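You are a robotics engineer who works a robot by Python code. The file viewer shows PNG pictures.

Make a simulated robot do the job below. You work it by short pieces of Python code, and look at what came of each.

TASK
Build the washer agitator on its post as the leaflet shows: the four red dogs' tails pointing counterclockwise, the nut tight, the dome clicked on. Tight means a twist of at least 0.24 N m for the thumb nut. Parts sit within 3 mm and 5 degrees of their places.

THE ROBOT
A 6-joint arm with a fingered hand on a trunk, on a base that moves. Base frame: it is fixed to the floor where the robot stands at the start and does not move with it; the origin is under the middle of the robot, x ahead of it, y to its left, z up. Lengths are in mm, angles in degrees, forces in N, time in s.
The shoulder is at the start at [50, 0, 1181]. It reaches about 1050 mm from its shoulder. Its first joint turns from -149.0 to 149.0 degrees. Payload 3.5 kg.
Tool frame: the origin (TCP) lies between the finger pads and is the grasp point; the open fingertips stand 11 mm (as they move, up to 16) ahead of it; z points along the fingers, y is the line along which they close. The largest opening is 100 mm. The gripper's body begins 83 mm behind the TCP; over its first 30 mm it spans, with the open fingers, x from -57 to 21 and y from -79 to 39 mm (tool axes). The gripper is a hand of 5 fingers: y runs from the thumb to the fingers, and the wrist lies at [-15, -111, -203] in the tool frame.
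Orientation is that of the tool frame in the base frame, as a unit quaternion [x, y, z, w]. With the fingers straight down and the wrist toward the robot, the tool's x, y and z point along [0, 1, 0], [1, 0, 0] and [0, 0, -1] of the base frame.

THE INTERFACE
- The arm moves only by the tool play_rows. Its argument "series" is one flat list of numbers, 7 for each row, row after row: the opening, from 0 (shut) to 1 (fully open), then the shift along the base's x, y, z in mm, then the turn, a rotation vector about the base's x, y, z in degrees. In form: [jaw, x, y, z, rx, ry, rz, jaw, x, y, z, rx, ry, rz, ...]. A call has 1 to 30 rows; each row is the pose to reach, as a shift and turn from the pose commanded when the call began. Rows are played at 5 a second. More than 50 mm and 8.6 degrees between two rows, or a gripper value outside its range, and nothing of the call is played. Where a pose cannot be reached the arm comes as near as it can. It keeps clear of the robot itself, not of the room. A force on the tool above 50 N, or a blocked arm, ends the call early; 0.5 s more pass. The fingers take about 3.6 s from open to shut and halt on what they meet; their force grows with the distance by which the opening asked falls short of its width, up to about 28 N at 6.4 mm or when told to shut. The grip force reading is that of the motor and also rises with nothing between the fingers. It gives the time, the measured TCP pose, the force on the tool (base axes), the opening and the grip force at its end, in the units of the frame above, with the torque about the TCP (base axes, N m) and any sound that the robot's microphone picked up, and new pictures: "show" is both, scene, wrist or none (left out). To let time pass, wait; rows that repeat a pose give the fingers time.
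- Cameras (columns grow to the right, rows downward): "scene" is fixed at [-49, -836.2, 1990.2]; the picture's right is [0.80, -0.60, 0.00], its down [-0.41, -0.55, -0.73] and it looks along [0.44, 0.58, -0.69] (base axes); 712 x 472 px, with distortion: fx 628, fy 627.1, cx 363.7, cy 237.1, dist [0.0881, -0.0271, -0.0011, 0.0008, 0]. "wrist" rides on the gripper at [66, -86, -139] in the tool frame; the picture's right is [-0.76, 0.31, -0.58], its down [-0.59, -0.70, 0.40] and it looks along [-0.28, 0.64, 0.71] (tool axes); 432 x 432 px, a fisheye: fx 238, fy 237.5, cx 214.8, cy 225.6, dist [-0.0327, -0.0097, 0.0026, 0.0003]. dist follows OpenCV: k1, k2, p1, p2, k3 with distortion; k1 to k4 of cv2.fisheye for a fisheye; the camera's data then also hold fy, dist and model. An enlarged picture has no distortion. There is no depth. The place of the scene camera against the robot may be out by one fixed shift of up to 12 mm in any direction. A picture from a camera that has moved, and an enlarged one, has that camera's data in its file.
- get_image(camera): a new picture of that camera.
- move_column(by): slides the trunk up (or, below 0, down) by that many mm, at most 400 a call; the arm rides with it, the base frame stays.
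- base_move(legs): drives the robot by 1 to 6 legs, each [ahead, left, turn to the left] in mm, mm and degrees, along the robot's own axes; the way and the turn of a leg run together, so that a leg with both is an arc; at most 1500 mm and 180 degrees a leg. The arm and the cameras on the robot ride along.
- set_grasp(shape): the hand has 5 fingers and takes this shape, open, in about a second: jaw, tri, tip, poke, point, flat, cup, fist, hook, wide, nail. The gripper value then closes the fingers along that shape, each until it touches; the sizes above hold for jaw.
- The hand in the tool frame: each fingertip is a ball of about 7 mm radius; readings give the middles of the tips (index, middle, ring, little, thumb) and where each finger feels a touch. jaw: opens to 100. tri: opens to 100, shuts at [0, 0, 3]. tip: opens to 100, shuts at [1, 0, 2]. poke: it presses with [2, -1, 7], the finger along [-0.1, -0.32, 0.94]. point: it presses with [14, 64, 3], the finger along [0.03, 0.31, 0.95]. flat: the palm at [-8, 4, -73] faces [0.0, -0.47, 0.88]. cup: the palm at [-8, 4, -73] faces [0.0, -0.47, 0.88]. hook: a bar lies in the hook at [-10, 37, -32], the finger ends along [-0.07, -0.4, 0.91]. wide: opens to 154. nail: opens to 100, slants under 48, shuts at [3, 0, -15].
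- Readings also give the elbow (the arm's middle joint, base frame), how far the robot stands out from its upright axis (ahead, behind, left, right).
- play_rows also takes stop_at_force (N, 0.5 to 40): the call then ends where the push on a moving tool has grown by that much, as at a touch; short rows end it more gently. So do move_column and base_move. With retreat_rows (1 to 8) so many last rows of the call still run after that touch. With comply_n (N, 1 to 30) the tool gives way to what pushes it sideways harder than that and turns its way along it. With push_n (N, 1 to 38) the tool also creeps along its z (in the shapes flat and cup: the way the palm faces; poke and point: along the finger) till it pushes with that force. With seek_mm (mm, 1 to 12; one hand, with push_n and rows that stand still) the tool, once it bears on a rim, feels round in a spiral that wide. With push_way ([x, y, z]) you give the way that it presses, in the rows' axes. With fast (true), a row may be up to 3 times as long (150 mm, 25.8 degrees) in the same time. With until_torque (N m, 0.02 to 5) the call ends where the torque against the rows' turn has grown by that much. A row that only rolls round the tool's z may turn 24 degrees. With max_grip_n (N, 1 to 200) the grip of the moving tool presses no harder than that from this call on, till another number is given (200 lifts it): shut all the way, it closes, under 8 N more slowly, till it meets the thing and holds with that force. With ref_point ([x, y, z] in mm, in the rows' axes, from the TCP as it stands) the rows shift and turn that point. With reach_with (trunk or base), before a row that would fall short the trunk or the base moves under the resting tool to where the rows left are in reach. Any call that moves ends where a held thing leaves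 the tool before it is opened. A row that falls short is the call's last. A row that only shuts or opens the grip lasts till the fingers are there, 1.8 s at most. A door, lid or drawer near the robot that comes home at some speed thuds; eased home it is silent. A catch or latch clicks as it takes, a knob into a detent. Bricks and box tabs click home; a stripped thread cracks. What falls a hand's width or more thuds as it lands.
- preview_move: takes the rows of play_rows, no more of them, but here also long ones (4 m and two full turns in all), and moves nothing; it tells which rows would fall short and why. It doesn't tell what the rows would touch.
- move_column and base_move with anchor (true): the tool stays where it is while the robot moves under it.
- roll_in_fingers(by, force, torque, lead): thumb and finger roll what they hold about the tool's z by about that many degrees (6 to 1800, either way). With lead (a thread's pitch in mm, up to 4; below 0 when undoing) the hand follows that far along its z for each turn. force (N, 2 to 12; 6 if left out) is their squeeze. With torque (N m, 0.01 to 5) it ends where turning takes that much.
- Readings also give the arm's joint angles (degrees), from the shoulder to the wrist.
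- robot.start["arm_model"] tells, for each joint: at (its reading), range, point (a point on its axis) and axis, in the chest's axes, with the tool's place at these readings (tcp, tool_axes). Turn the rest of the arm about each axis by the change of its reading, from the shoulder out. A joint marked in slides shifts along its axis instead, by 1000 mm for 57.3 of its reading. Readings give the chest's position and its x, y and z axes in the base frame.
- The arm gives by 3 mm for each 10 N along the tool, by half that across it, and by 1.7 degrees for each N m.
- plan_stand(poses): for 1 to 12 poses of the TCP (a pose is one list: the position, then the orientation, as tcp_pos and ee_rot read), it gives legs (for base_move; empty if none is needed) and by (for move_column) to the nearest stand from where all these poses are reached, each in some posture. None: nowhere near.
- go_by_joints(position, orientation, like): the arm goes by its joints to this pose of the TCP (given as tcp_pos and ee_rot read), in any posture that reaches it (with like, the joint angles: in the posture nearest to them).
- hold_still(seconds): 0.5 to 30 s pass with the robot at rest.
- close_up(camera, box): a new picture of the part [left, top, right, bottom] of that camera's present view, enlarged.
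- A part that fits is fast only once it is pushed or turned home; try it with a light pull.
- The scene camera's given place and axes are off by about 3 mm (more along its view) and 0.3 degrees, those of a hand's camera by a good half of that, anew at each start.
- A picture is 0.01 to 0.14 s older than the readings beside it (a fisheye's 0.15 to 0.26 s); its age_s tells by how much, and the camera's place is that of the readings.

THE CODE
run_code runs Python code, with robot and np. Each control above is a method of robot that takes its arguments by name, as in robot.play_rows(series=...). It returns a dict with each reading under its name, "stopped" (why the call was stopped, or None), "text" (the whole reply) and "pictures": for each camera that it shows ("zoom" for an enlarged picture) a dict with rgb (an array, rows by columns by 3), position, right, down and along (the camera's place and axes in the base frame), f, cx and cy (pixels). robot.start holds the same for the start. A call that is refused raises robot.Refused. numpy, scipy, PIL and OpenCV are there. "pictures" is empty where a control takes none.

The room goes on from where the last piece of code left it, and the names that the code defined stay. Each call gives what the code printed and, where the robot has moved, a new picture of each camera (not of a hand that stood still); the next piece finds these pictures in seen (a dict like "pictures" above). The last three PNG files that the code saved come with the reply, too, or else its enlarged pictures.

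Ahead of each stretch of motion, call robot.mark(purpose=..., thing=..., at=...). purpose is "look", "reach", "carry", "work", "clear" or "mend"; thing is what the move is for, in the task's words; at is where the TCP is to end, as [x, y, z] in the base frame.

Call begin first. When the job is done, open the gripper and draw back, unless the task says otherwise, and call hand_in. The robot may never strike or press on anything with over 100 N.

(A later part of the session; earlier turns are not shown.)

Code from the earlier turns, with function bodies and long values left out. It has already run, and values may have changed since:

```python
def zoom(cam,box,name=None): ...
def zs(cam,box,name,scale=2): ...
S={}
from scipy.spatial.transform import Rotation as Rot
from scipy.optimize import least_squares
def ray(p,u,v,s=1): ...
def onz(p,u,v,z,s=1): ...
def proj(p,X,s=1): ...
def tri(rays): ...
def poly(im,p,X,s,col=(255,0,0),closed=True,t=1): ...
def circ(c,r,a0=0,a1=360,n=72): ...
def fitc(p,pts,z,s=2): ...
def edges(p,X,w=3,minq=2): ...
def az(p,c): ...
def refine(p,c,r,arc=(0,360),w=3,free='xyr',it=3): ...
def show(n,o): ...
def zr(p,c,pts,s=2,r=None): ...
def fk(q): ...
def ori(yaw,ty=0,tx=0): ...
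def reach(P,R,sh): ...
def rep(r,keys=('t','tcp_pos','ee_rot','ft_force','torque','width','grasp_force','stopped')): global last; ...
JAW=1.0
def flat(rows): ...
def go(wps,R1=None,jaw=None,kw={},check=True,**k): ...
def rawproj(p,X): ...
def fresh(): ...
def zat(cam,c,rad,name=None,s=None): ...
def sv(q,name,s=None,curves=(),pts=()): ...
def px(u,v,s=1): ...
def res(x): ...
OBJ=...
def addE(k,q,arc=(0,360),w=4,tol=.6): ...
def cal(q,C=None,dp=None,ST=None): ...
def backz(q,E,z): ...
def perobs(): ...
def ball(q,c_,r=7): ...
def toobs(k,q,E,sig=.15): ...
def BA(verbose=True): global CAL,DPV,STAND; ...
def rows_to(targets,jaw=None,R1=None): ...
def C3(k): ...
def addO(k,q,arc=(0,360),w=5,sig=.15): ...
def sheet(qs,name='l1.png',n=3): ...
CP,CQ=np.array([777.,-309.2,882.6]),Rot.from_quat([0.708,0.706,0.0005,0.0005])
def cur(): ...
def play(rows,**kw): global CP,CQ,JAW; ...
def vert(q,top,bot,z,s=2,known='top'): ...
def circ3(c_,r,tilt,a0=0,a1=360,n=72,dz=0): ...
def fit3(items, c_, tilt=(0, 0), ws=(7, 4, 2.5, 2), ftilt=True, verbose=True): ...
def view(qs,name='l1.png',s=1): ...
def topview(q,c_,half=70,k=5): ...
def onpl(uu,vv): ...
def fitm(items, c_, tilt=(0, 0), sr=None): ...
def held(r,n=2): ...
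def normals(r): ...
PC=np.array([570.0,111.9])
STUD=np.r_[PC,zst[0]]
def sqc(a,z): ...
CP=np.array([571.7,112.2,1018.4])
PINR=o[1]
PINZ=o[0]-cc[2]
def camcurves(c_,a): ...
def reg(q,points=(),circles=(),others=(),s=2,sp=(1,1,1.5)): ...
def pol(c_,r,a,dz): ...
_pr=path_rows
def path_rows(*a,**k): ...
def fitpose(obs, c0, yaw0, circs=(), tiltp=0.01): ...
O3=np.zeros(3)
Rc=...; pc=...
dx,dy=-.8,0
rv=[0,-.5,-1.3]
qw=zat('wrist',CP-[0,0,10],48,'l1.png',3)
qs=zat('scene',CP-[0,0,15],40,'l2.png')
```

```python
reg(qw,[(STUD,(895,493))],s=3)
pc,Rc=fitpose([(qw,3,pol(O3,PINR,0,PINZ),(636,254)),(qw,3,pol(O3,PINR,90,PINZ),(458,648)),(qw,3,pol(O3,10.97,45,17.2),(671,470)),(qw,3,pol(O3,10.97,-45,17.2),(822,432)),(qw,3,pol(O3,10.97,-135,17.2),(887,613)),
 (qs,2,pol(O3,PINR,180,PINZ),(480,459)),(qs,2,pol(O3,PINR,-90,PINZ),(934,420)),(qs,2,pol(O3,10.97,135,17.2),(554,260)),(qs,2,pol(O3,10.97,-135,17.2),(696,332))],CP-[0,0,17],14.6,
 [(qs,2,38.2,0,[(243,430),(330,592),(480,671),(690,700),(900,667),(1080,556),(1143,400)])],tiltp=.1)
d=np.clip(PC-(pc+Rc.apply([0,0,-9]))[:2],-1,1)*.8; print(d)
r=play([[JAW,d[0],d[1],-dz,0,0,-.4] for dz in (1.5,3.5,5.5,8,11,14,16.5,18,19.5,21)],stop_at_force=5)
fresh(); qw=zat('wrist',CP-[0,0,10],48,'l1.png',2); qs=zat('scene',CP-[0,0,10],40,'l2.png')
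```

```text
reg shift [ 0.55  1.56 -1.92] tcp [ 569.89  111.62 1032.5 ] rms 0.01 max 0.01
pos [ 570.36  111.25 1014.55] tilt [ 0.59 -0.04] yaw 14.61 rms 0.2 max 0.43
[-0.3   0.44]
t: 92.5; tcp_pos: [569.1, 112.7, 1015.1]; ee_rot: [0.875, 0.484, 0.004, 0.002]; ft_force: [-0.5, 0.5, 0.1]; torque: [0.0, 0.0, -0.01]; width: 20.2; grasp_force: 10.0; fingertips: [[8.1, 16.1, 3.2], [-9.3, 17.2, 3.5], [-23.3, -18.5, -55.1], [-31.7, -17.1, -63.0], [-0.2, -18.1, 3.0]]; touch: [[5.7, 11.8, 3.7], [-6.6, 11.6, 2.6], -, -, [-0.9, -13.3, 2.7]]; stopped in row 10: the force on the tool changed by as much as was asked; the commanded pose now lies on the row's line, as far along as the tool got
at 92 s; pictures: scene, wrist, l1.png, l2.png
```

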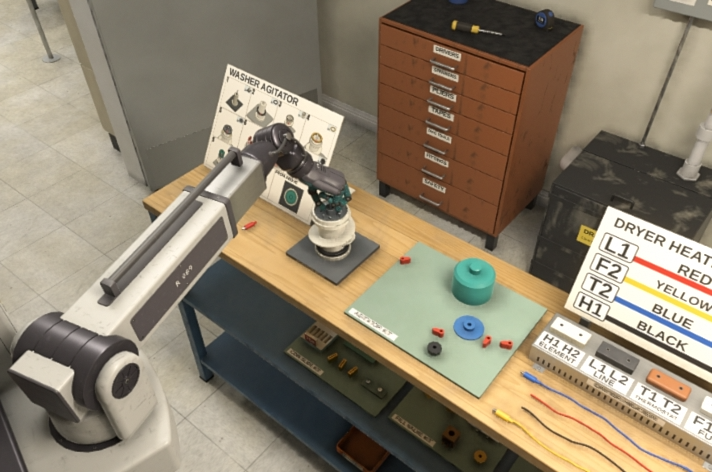

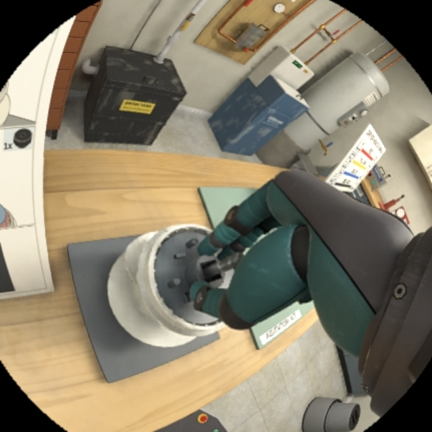

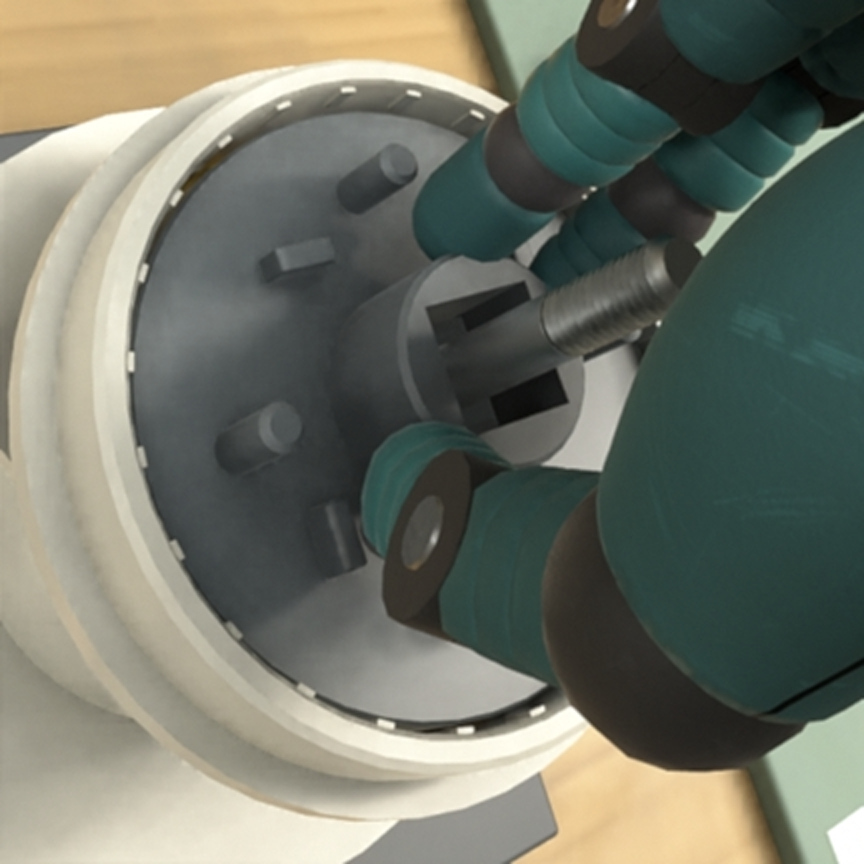

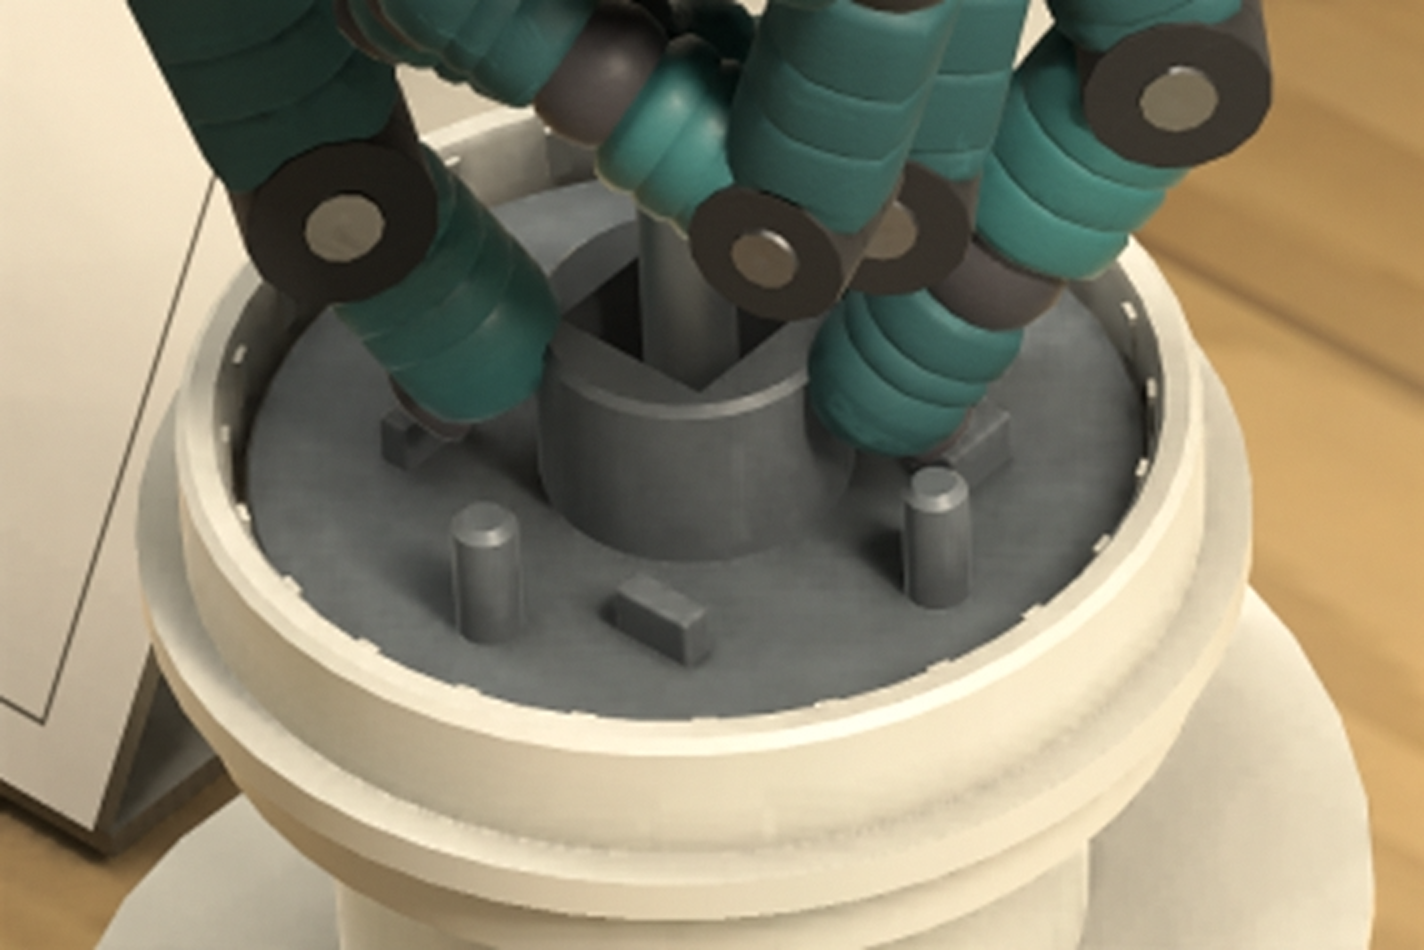

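```python
DOG={}
q=cal(S['dogs']); LOC=[]
for k,h,pts in [('C',(1268,535),[(1232,508),(1174,504),(1135,516),(1160,544),(1240,555)]),('B',(970,466),[(926,472),(902,507),(893,545),(938,544),(984,502)]),('A',(307,371),[(284,339),(226,325),(184,328),(197,360),(272,386)]),('D',(241,295),[(275,260),(383,261),(423,293),(378,309),(294,321)])]:
    qq=cal(S['cam']) if k=='D' else q
    H=onz(qq,*h,887,2); Q=np.array([onz(qq,*a,887,2)-H for a in pts]); a=np.arctan2(Q[2,1],Q[2,0]); DOG[k]=(np.r_[OBJ['dog'+k],887.],np.degrees(a)); print(k,DOG[k],Rot.from_euler('z',-a).apply(Q)[:,:2].round(1).tolist())
def dogpt(H,a,l): return H+Rot.from_euler('z',a,degrees=True).apply(l)
robot.mark(purpose='clear',thing='grey cam',at=[569,112,1075])
r=play([[.29,0,0,0,0,0,0]])
r=play([[.29,0,0,dz,0,0,0] for dz in (8,28,52,66)])
r=rep(robot.set_grasp(shape='tip')); JAW=1.0
H,a=DOG['A']; g=dogpt(H,a,[10.5,.6,0])
robot.mark(purpose='reach',thing='red dog 1',at=[g[0],g[1],885.5])
r=go([[585,-130,1060],[g[0],g[1],960],[g[0],g[1],903]],ori(a-90+2),jaw=.17,blend=60,step=32,jspan=(0,.3))
fresh(); qw=zat('wrist',H+[0,0,10],45,'l1.png',3); qs=zat('scene',H+[0,0,25],45,'l2.png'); S['camon']=zat('scene',[570,112,1008],38,'l3.png')
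print(CP,qw['position']-CQ.apply([66,-86,-139]))
```

```text
C (array([ 698.6 , -366.82,  887.  ]), np.float64(132.44801418343485)) [[5.5, -4.2], [14.2, -3.4], [20.0, 0.0], [16.1, 4.7], [4.1, 4.6]]
B (array([ 671.72, -330.14,  887.  ]), np.float64(-169.99217687159756)) [[5.5, -4.3], [13.5, -3.1], [20.4, 0.0], [15.6, 4.9], [4.2, 5.5]]
A (array([ 603.11, -254.81,  887.  ]), np.float64(118.20686401624789)) [[5.4, -4.4], [14.5, -3.3], [20.2, -0.0], [16.2, 5.1], [3.9, 5.0]]
D (array([679.03, -31.64, 887.  ]), np.float64(-36.39263654204779)) [[4.1, 5.4], [16.2, 5.1], [20.3, 0.0], [15.1, -2.4], [5.7, -4.1]]
t: 94.0; tcp_pos: [569.8, 111.9, 1014.3]; ee_rot: [0.875, 0.484, 0.004, 0.002]; ft_force: [-0.5, 0.7, -0.4]; mean force: [-0.07, 0.49, 0.33]; torque: [0.03, 0.02, -0.01]; width: 27.4; grasp_force: 0.0; fingertips: [[9.2, 21.9, 4.3], [-8.7, 20.8, 3.4], [-23.0, -19.6, -45.8], [-33.4, -16.5, -55.7], [1.2, -23.4, 3.2]]
t: 95.2; tcp_pos: [567.9, 111.6, 1079.8]; ee_rot: [0.875, 0.484, 0.004, 0.002]; ft_force: [-0.8, 0.2, 0.0]; torque: [0.02, 0.02, -0.04]; width: 27.4; grasp_force: 0.1; fingertips: [[9.2, 21.9, 4.3], [-9.4, 22.1, 3.8], [-23.6, -16.9, -40.4], [-32.9, -15.9, -49.1], [0.3, -21.6, 3.1]]
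t: 96.1; tcp_pos: [567.9, 111.5, 1079.5]; ee_rot: [0.875, 0.484, 0.004, 0.002]; ft_force: [-1.0, -0.9, 0.4]; torque: [0.01, 0.02, 0.03]; width: 100.2; grasp_force: 0.1; fingertips: [[1.0, 55.1, -0.4], [-9.6, -10.6, -27.1], [-23.6, -16.9, -40.4], [-32.9, -15.9, -49.1], [-0.1, -57.2, 3.2]]
t: 100.4; tcp_pos: [597.6, -246.1, 903.5]; ee_rot: [0.497, 0.868, -0.001, 0.0]; ft_force: [0.3, -0.7, 1.3]; torque: [-0.01, 0.04, -0.02]; width: 16.3; grasp_force: 0.1; fingertips: [[0.3, 16.6, 3.7], [-9.0, -12.2, -31.1], [-24.0, -15.7, -41.0], [-32.9, -15.9, -49.1], [-0.6, -17.3, 3.4]]
[ 597.61 -245.9   903.12] [ 597.01 -245.73  903.98]
at 100 s; pictures: scene, wrist, l1.png, l2.png, l3.png
```

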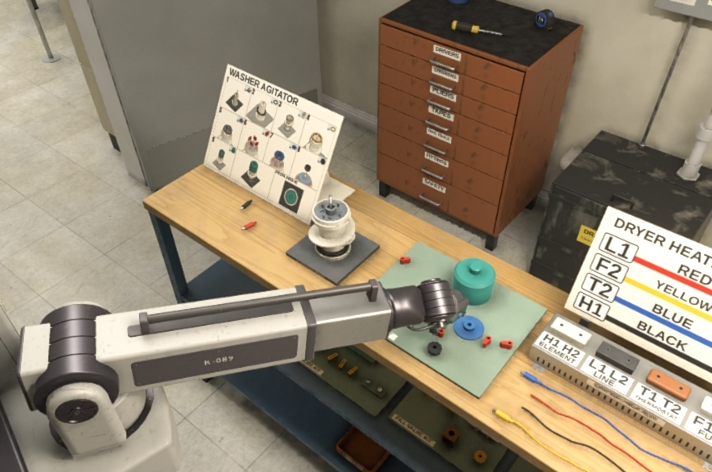

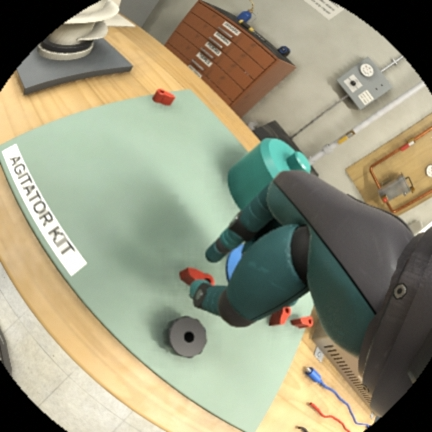

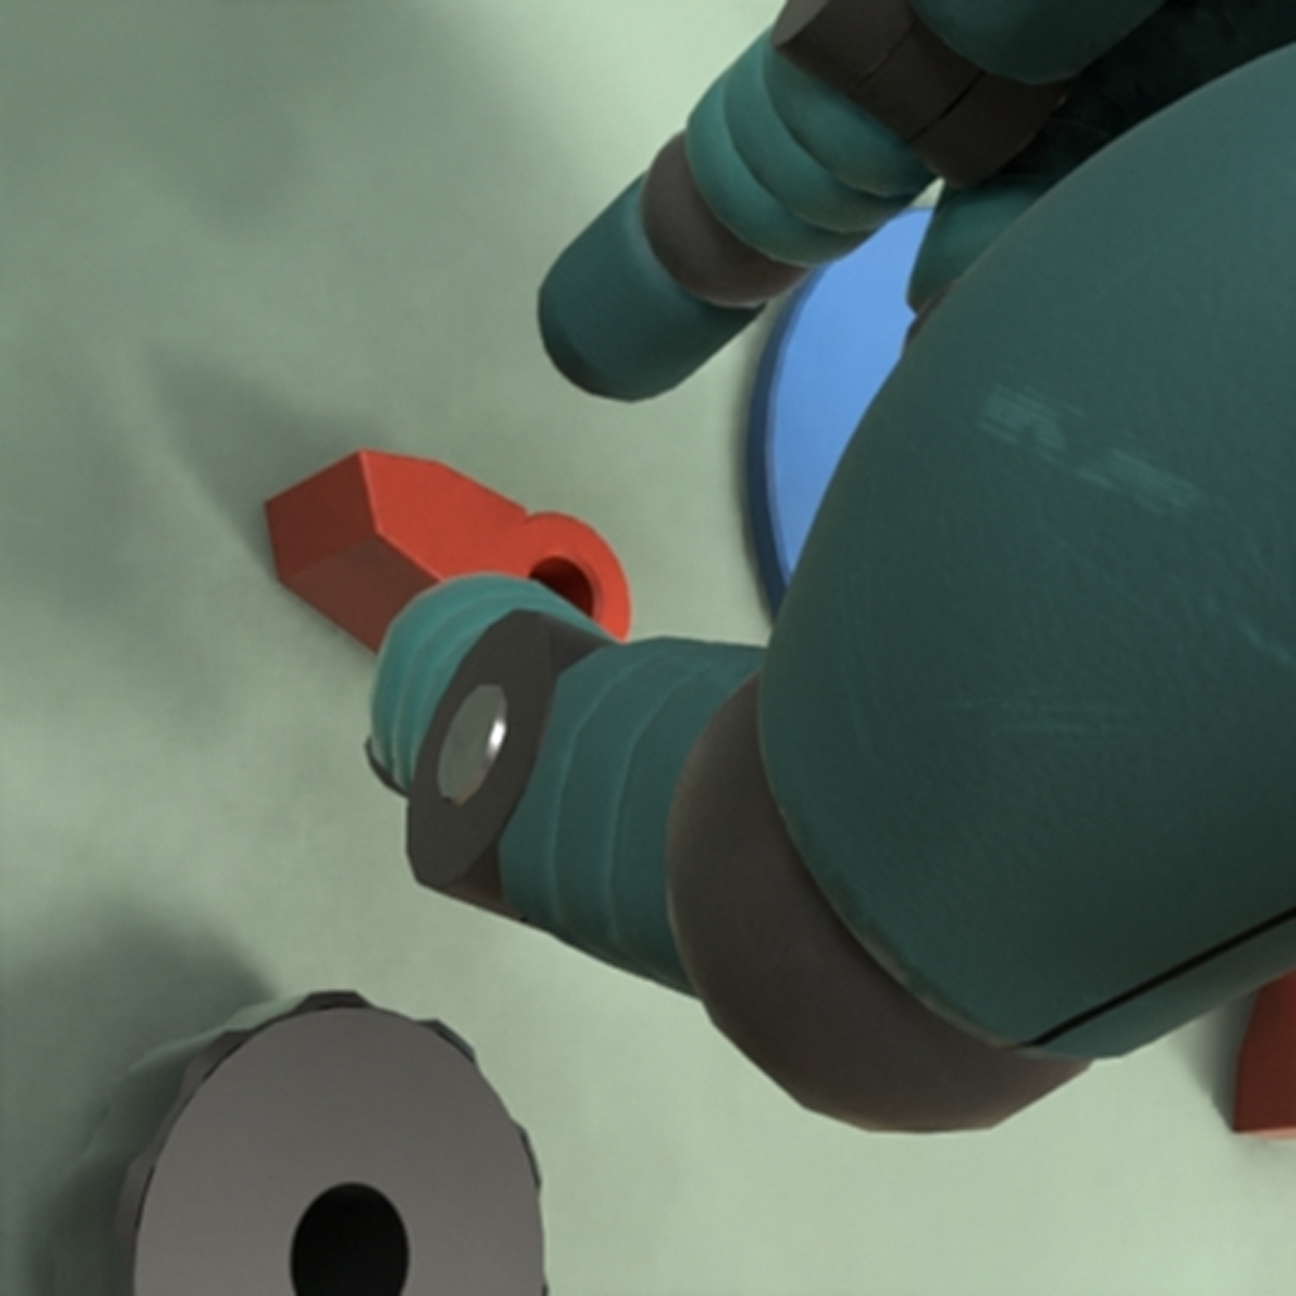

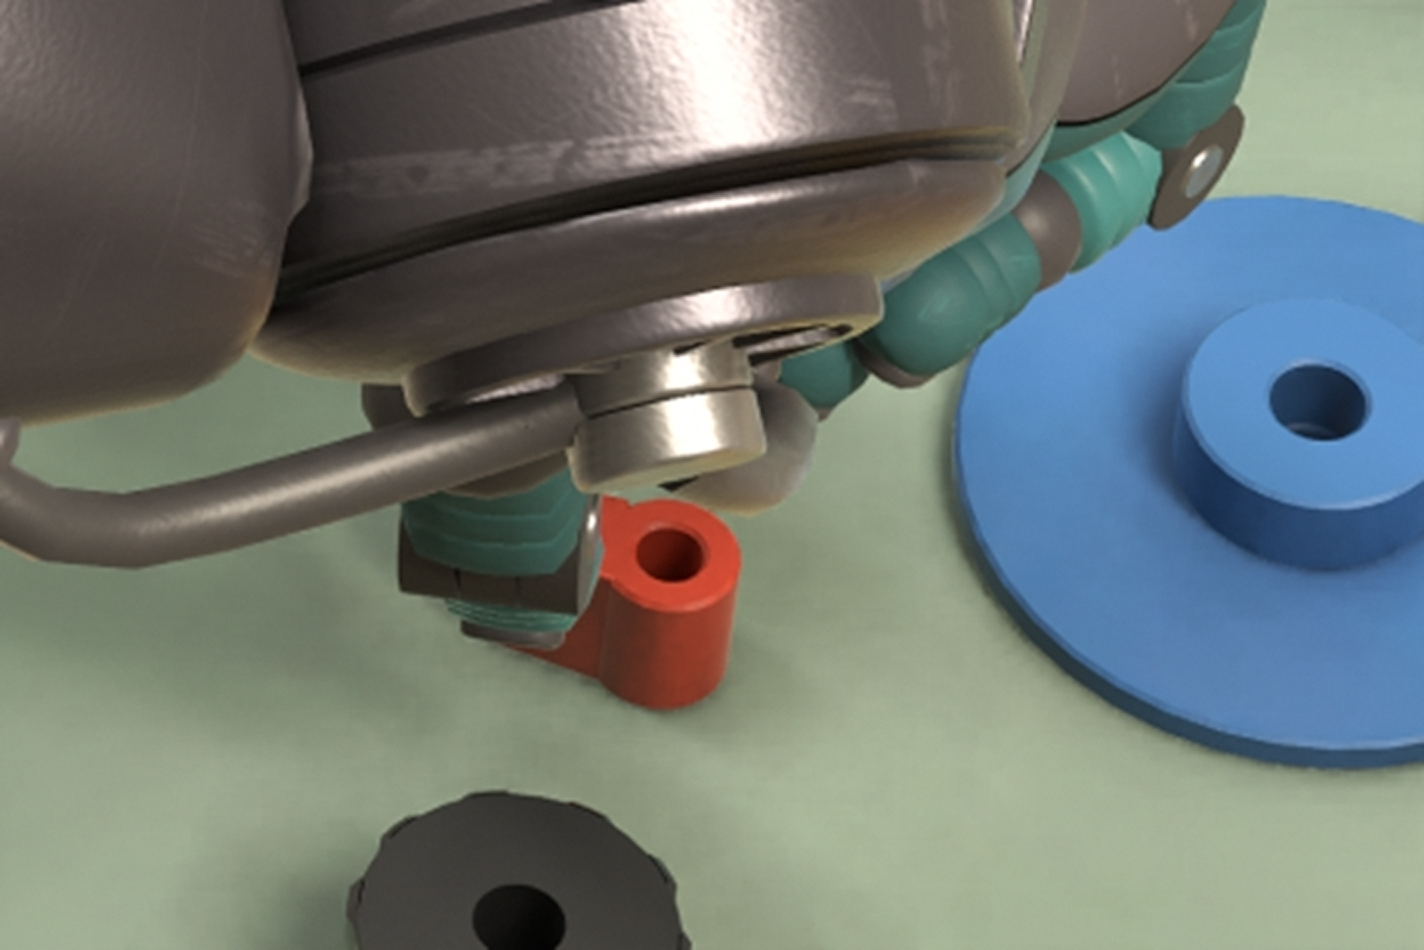

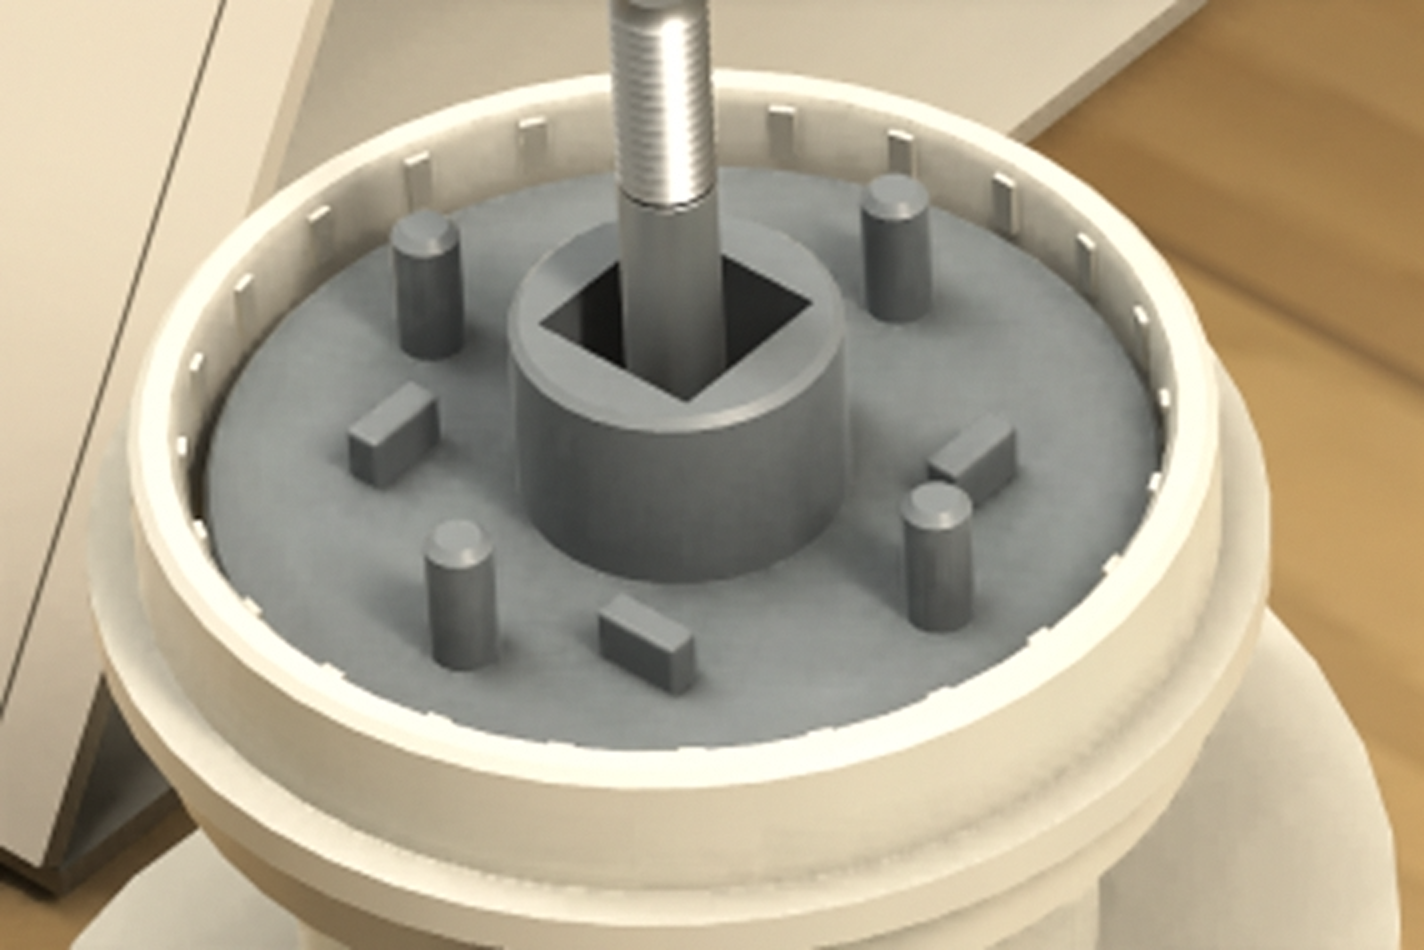

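```python
q=cal(S['camon']); pp=[(895,188),(425,226),(459,534),(937,496)]
o=zr(q,np.r_[PC,1000],pp); PINS=np.array([onz(q,*a,o[0],2) for a in pp]); CC=PINS.mean(0); print(o,PINS,CC)
PA=np.mean([(np.degrees(np.arctan2(*(p-CC)[1::-1]))-90*i)%360 for i,p in enumerate(PINS)]); print('cam yaw',PA)
DP_={'hole':[0,0,0],'tip':[20.2,0,0],'A1':[5.45,-4.25,0],'A2':[14.2,-3.2,0],'B2':[16.05,4.95,0],'B1':[4.1,5.2,0],'tipb':[20.2,0,-15.4],'B2b':[16.05,4.95,-15.4],'A2b':[14.2,-3.2,-15.4]}
tcp=reg(qw,[(dogpt(H,a,DP_[k]),uv) for k,uv in {'tip':(362,450),'A2':(440,463),'A1':(527,514),'B2':(378,533),'tipb':(265,504),'B2b':(279,583)}.items()]+[(C3('nut'),(349,1256))],s=3)
qq=cal(qw); tipI=tcp+CQ.apply([.5,16.5,3.6]); tipT=tcp+CQ.apply([-.2,-17,3.2])
def onray(uv,P,L,s=3):
    o_,d=ray(qq,*uv,s); t=(P-o_)@d; h=np.sqrt(max(0,L*L-np.linalg.norm(o_+t*d-P)**2)); return [o_+(t+k*h)*d for k in(-1,1)]
T2=lambda X:CQ.inv().apply(X-tcp)
print('tip px',proj(qq,tipI,3),proj(qq,tipT,3))
for D in onray((737,210),tipI,19.5): print('DIP',T2(D),'PIP',[T2(x) for x in onray((925,45),D,25)])
print('thumb IP',[T2(x) for x in onray((590,790),tipT,21)])
```

```text
[1008.73   26.99] [[ 596.49  118.51 1008.73]
 [ 563.42  137.72 1008.73]
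 [ 544.22  104.89 1008.73]
 [ 577.15   85.57 1008.73]] [ 570.32  111.67 1008.73]
cam yaw 14.67335309212551
reg shift [ 0.21 -2.55 -0.32] tcp [ 597.22 -248.29  903.66] rms 0.08 max 0.16
tip px [[627.96 334.61]] [[485.45 724.51]]
DIP [  4.91  17.24 -15.38] PIP [array([  8.85,  16.85, -40.07]), array([ -4.3 ,  40.4 , -17.36])]
DIP [-5.57 34.9   5.81] PIP [array([ -3.48,  38.93, -18.78]), array([-13.85,  57.53,  -0.85])]
thumb IP [array([  0.63, -25.99, -15.76]), array([-16.01, -10.8 ,  15.55])]
at 100 s; pictures: none, as the robot has not moved
```

```python
for T_ in (tcp,CP): print(proj(cal(qs),T_+CQ.apply([[-.2,-17,3.2],[.6,-26,-15.8]]),2))
sv(cal(qs),'l2.png',2,[ball(cal(qs),CP+CQ.apply([-.2,-17,3.2]),7),ball(cal(qs),CP+CQ.apply([.6,-26,-15.8]),9),ball(cal(qs),CP+CQ.apply([-32.9,-15.9,-49]),7),circ(H,3.3)])
qw2=zat('wrist',H+[0,0,10],45); print(np.abs(qw2['rgb'].astype(int)-qw['rgb']).mean(),qw2['position'],qw2['age_s'])
```

```text
[[534.1  585.67]
 [511.41 527.11]]
[[519.86 571.09]
 [497.01 512.41]]
1.754154521033379 [ 489.5 -232.  1043. ] 0.242
at 100 s; pictures: l2.png
```

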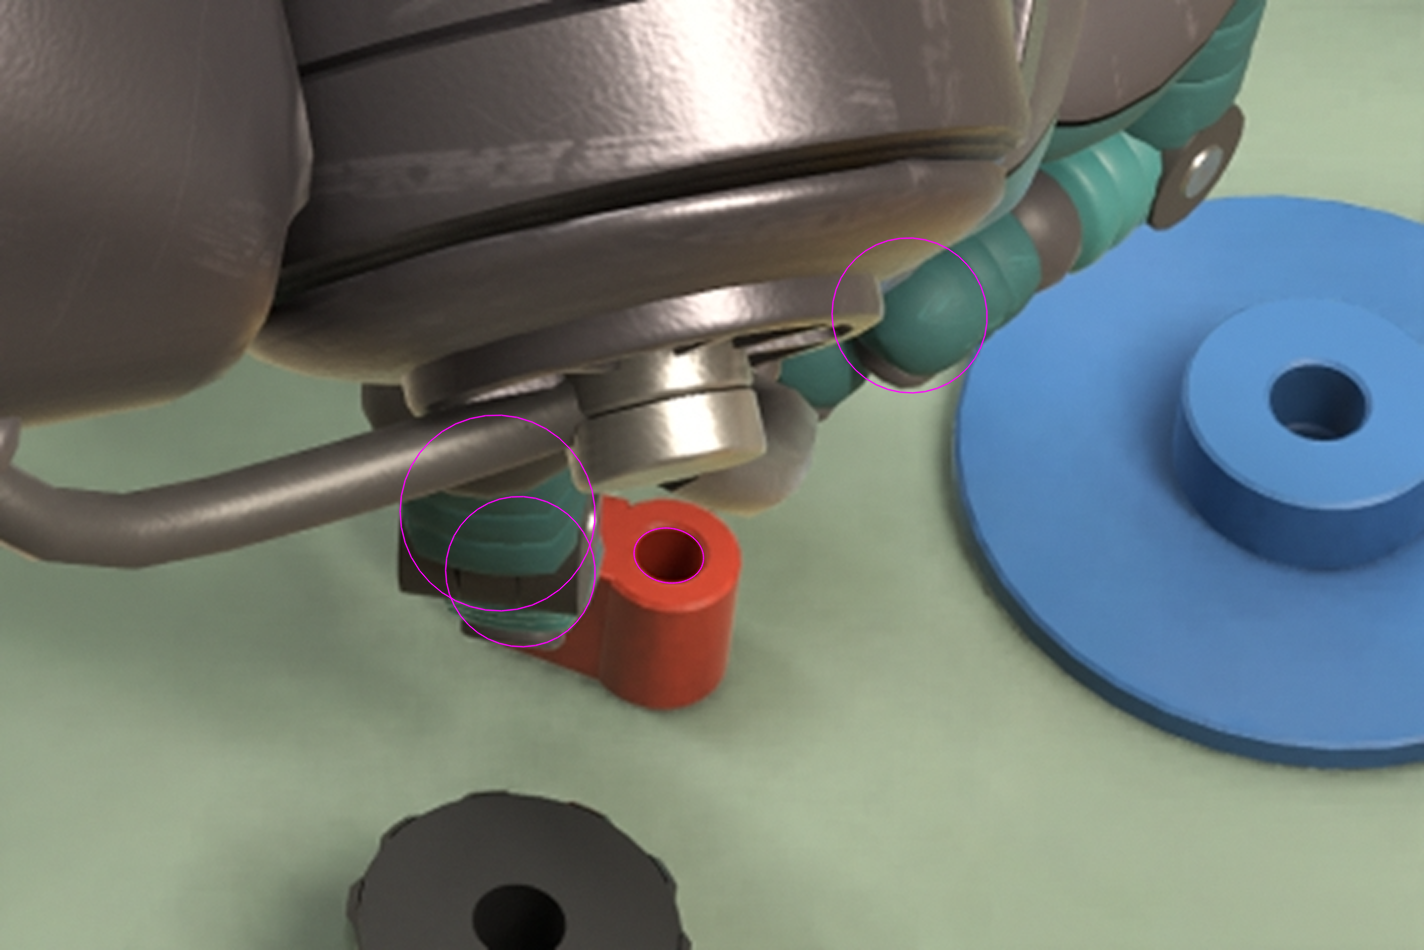

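```python
def dogcurves(H,a,R=None):
    R=R or Rot.from_euler('z',a,degrees=True)
    return [H+R.apply([DP_[k] for k in('A1','A2','tip','B2','B1')]),H+R.apply(circ(O3,3.3)),H+R.apply(circ(O3,6.7,52,322)),H+R.apply([DP_[k] for k in('tip','tipb','B2b','B2')])]
def down_to(T,jaw=None,R1=None,fs=(.35,.75,.96,1)):
    P0,Q0=cur(); rv=np.degrees((R1*Q0.inv()).as_rotvec()) if R1 is not None else np.zeros(3); d=np.array(T)-P0
    return play([[JAW if jaw is None else jaw,d[0],d[1],d[2]*f]+list(rv) for f in fs])
r=down_to([g[0],g[1]+.3,885.9])
fresh(); qw=zat('wrist',g,28); sv(cal(qw),'l1.png',2,dogcurves(H,a)); print(CP,qw['position']-CQ.apply([66,-86,-139]))
```

```text
t: 101.4; tcp_pos: [597.4, -246.3, 886.1]; ee_rot: [0.497, 0.868, -0.001, 0.0]; ft_force: [0.3, -0.1, -0.2]; torque: [-0.02, 0.0, 0.05]; width: 16.3; grasp_force: 0.0; fingertips: [[0.3, 16.6, 3.7], [-9.0, -12.2, -31.1], [-24.0, -15.7, -41.0], [-32.9, -15.9, -49.1], [-0.6, -17.3, 3.4]]
[ 597.56 -245.73  885.95] [ 598.29 -247.21  887.16]
at 101 s; pictures: scene, wrist, l1.png
```

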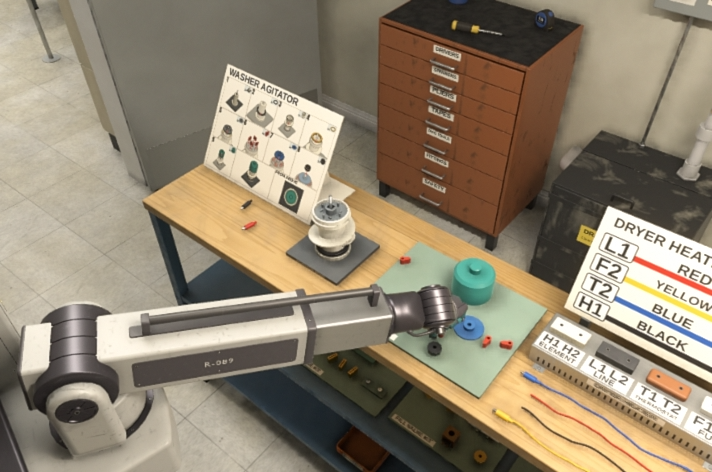

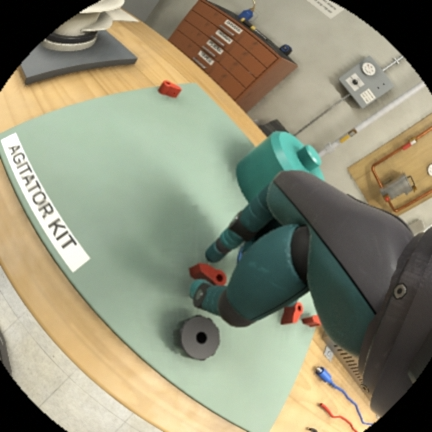

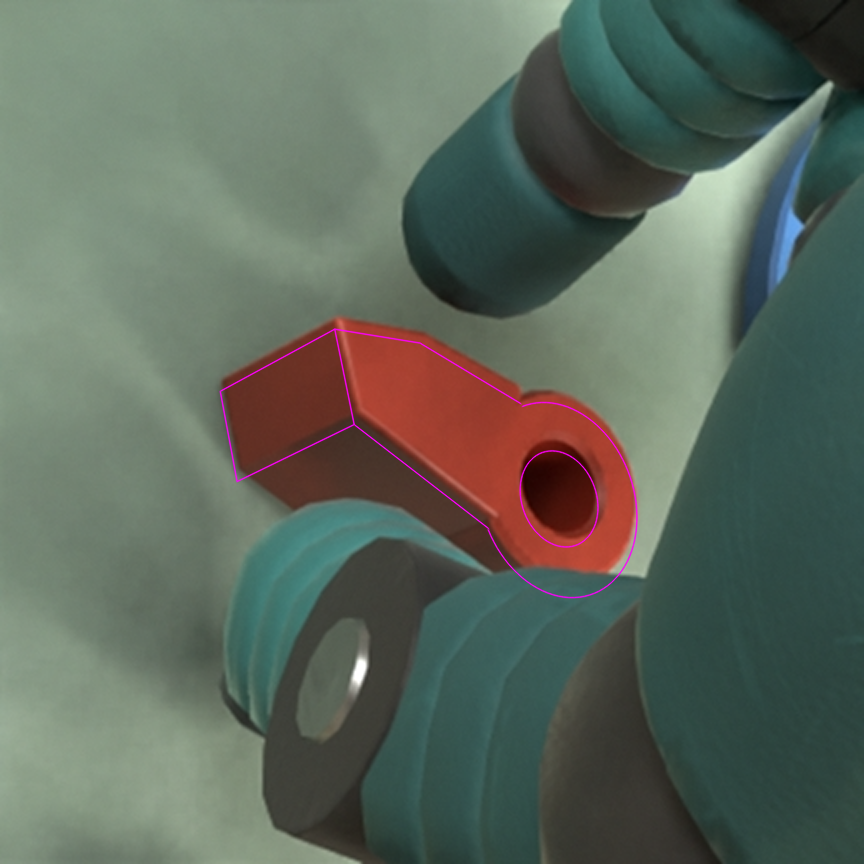

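```python
r=play([[0,0,0,0,0,0,0]],max_grip_n=7)
fresh(); qg=zat('wrist',g,28)
def pin_pose(i,opt,s_=10.5):
    a=PA+90*i+78.5; T=dogpt(PINS[i],a,[s_,.6,0]); return T,(a-90+2 if opt==1 else a+90+2),a
T,yaw,aT=pin_pose(0,1)
if held(r):
    robot.mark(purpose='carry',thing='red dog 1',at=[T[0],T[1],1014])
    r=go([[g[0],g[1],980],[T[0],30,1078],[T[0],T[1],1078],[T[0],T[1],1029]],ori(yaw),blend=50,step=34,rspan=(.15,.8))
    fresh(); qw=zat('wrist',CP+[-10,-10,-15],42,'l1.png',3); qs=zat('scene',CP+[-15,-10,-5],36,'l2.png')
    print(CP,qw['position']-CQ.apply([66,-86,-139]))
sv(qg,'l3.png',2);
```

```text
t: 102.7; tcp_pos: [597.4, -246.3, 886.2]; ee_rot: [0.497, 0.868, -0.001, 0.0]; ft_force: [-0.6, -0.4, -0.2]; mean force: [-0.03, 0.02, 0.07]; torque: [0.03, 0.02, -0.02]; width: 7.5; grasp_force: 6.8; fingertips: [[1.1, 11.7, 3.4], [-9.1, -13.3, -35.9], [-23.9, -18.1, -45.2], [-31.7, -16.6, -53.2], [-0.1, -8.4, 1.3]]; touch: [[0.8, 6.0, 1.6], -, -, -, [-0.1, -3.1, 2.9]]
t: 107.5; tcp_pos: [595.5, 129.2, 1028.9]; ee_rot: [0.673, 0.74, 0.002, 0.002]; ft_force: [0.2, 0.4, -0.4]; torque: [0.01, 0.0, -0.01]; width: 6.0; grasp_force: 6.5; fingertips: [[1.2, 11.7, 3.0], [-8.9, -16.0, -48.9], [-22.9, -20.2, -53.3], [-32.2, -16.6, -61.9], [-0.6, -7.9, 2.8]]; touch: [[-0.2, 7.7, 3.0], -, -, -, [0.6, -2.1, 3.3]]
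[ 595.36  129.02 1028.97] [ 594.86  128.83 1029.43]
at 107 s; pictures: scene, wrist, l1.png, l2.png, l3.png
```

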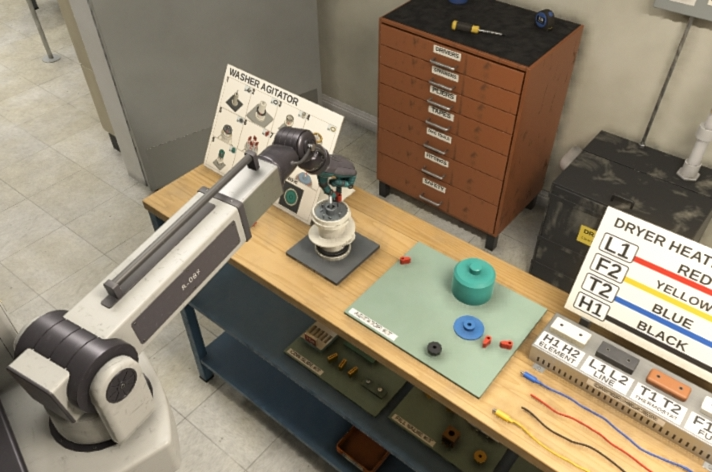

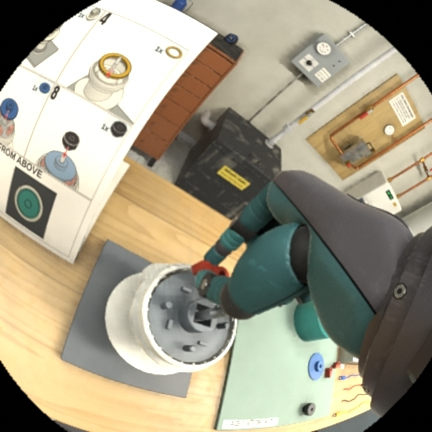

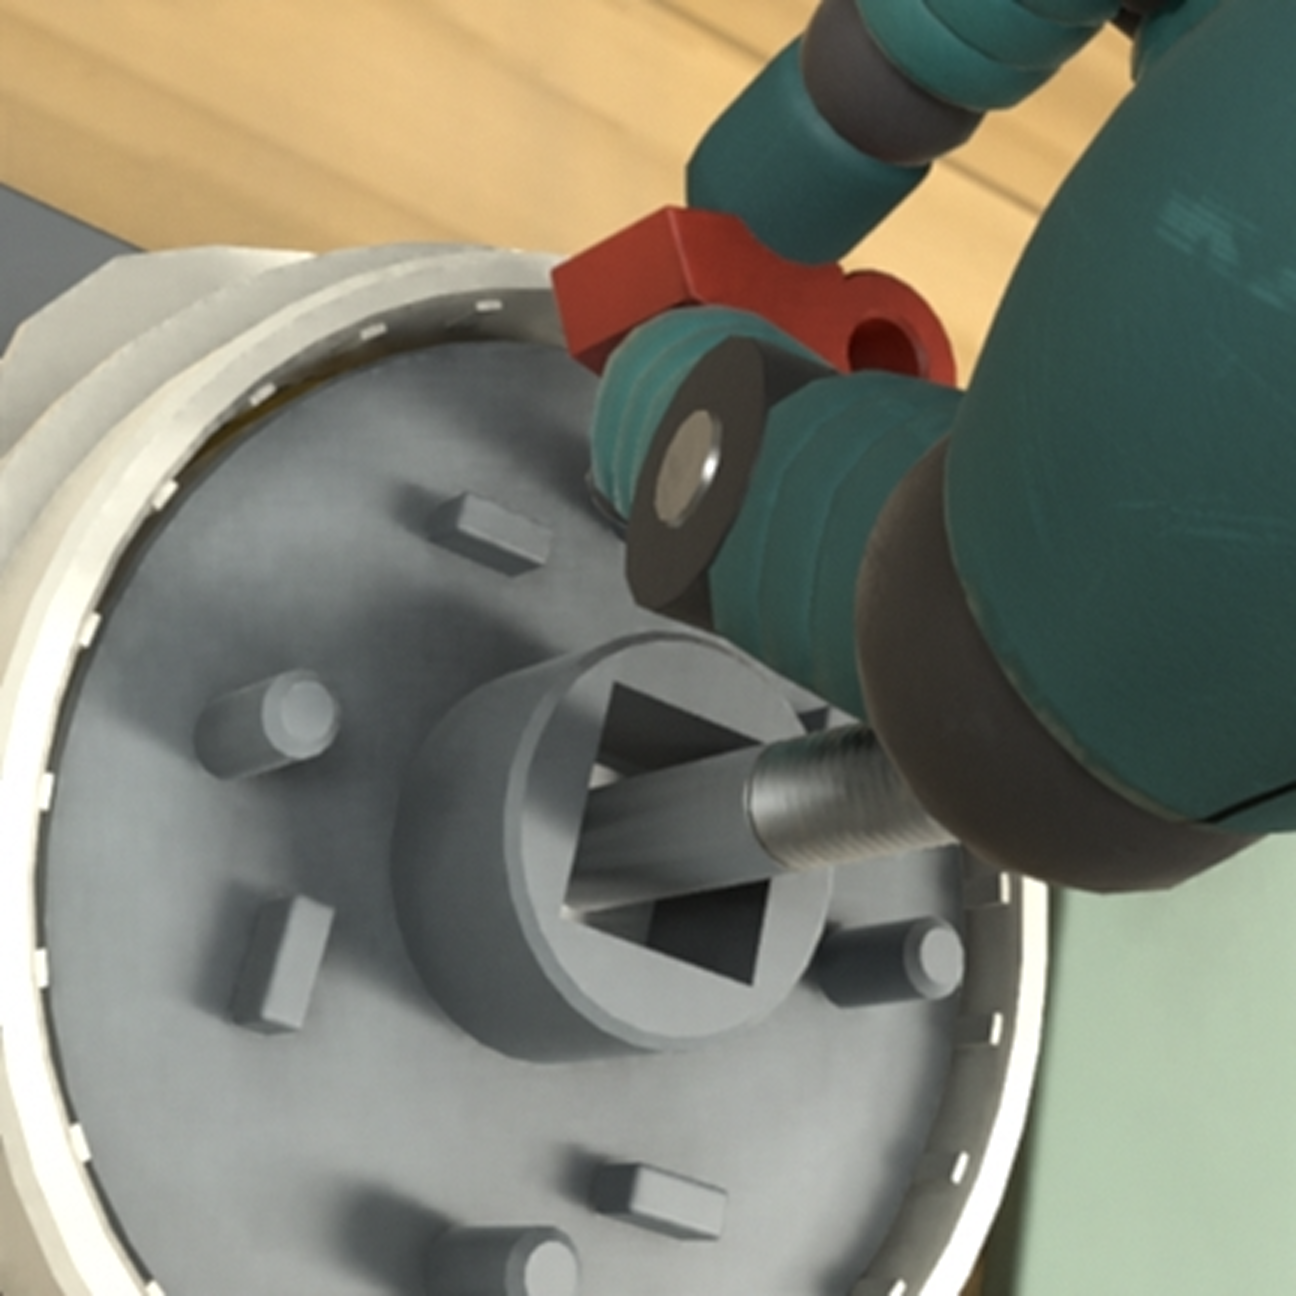

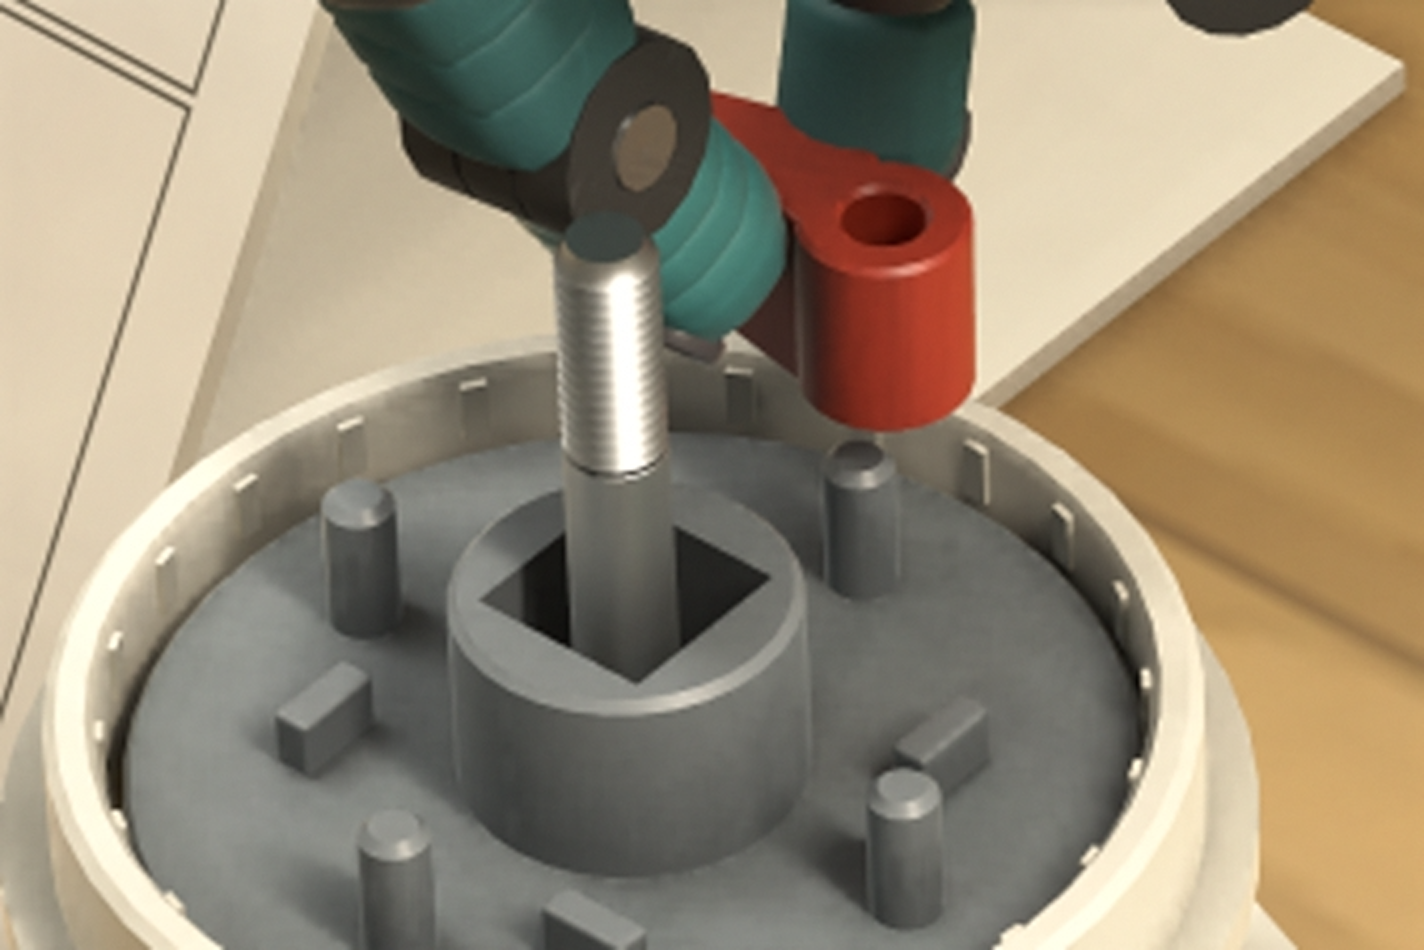

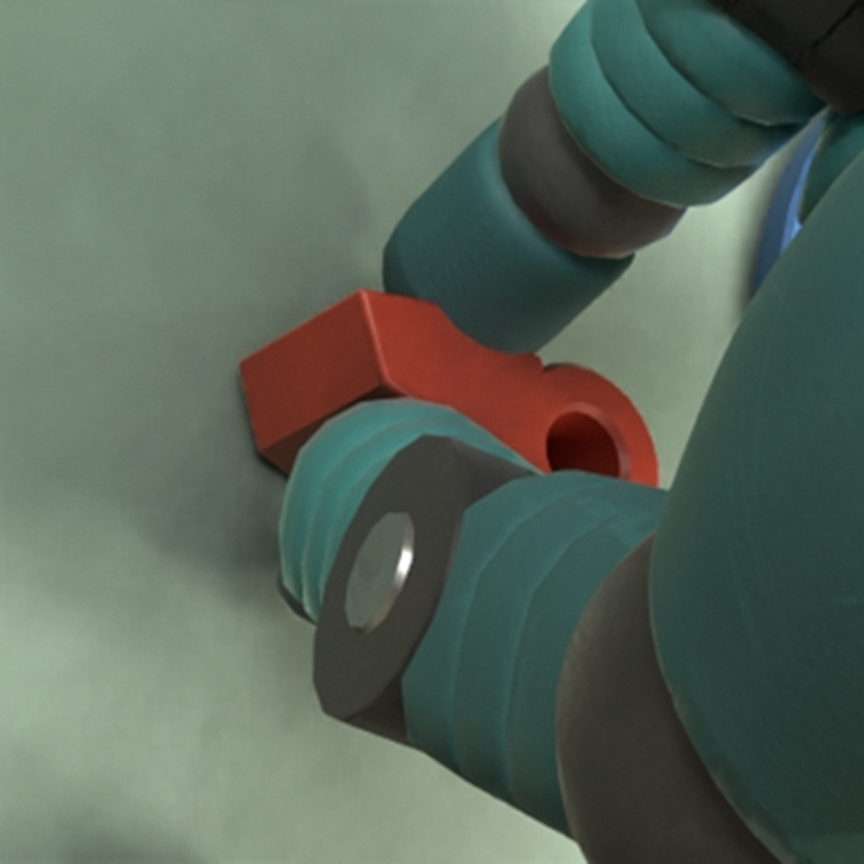

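```python
CD=CC-[0,0,PINZ]   # disc top centre
def hubc(a): return pol(CD,10.97,PA+a,17.2)
print(zr(cal(S['camon']),CC,[(540,324),(688,401),(811,302)]),CD)
reg(qw,[(PINS[1],(306,713)),(PINS[3],(941,958)),(PINS[2],(551,1272)),(hubc(45),(613,681)),(hubc(135),(563,916)),(hubc(225),(753,986))],s=3)
def fitdog(w,sc,circs,a0,sw=3,tiltp=.03):
    obs=[(qw,sw,DP_[k],uv) for k,uv in w.items()]+[(qs,2,DP_[k],uv) for k,uv in sc.items()]
    return fitpose(obs,CP,a0,circs,tiltp)
pd,Rd=fitdog({'tip':(670,207),'B2':(692,298),'tipb':(551,272),'B2b':(571,357),'A1':(843,271),'hole':(888,359)},{'hole':(885,217),'B1':(790,217)},
  [(qs,2,6.7,-15.4,[(803,392),(835,421),(890,432),(945,418),(975,380)]),(qs,2,6.7,-.3,[(800,238),(885,277),(950,252),(972,215),(930,170)])],aT)
print('bottom',pd+Rd.apply([0,0,-15.4]),'pin',PINS[0],aT)
sv(cal(qw),'l1.png',3,dogcurves(pd,0,Rd)); sv(cal(qs),'l2.png',2,dogcurves(pd,0,Rd));
```

```text
[1013.69   10.9 ] [570.32 111.67 996.61]
reg shift [-0.13  0.7  -1.45] tcp [ 594.73  129.54 1027.98] rms 0.08 max 0.15
pos [ 600.35  119.91 1029.31] tilt [-0.01  0.92] yaw 95.85 rms 0.13 max 0.37
bottom [ 600.1   119.9  1013.91] pin [ 596.49  118.51 1008.73] 93.17335309212551
at 107 s; pictures: l1.png, l2.png
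```

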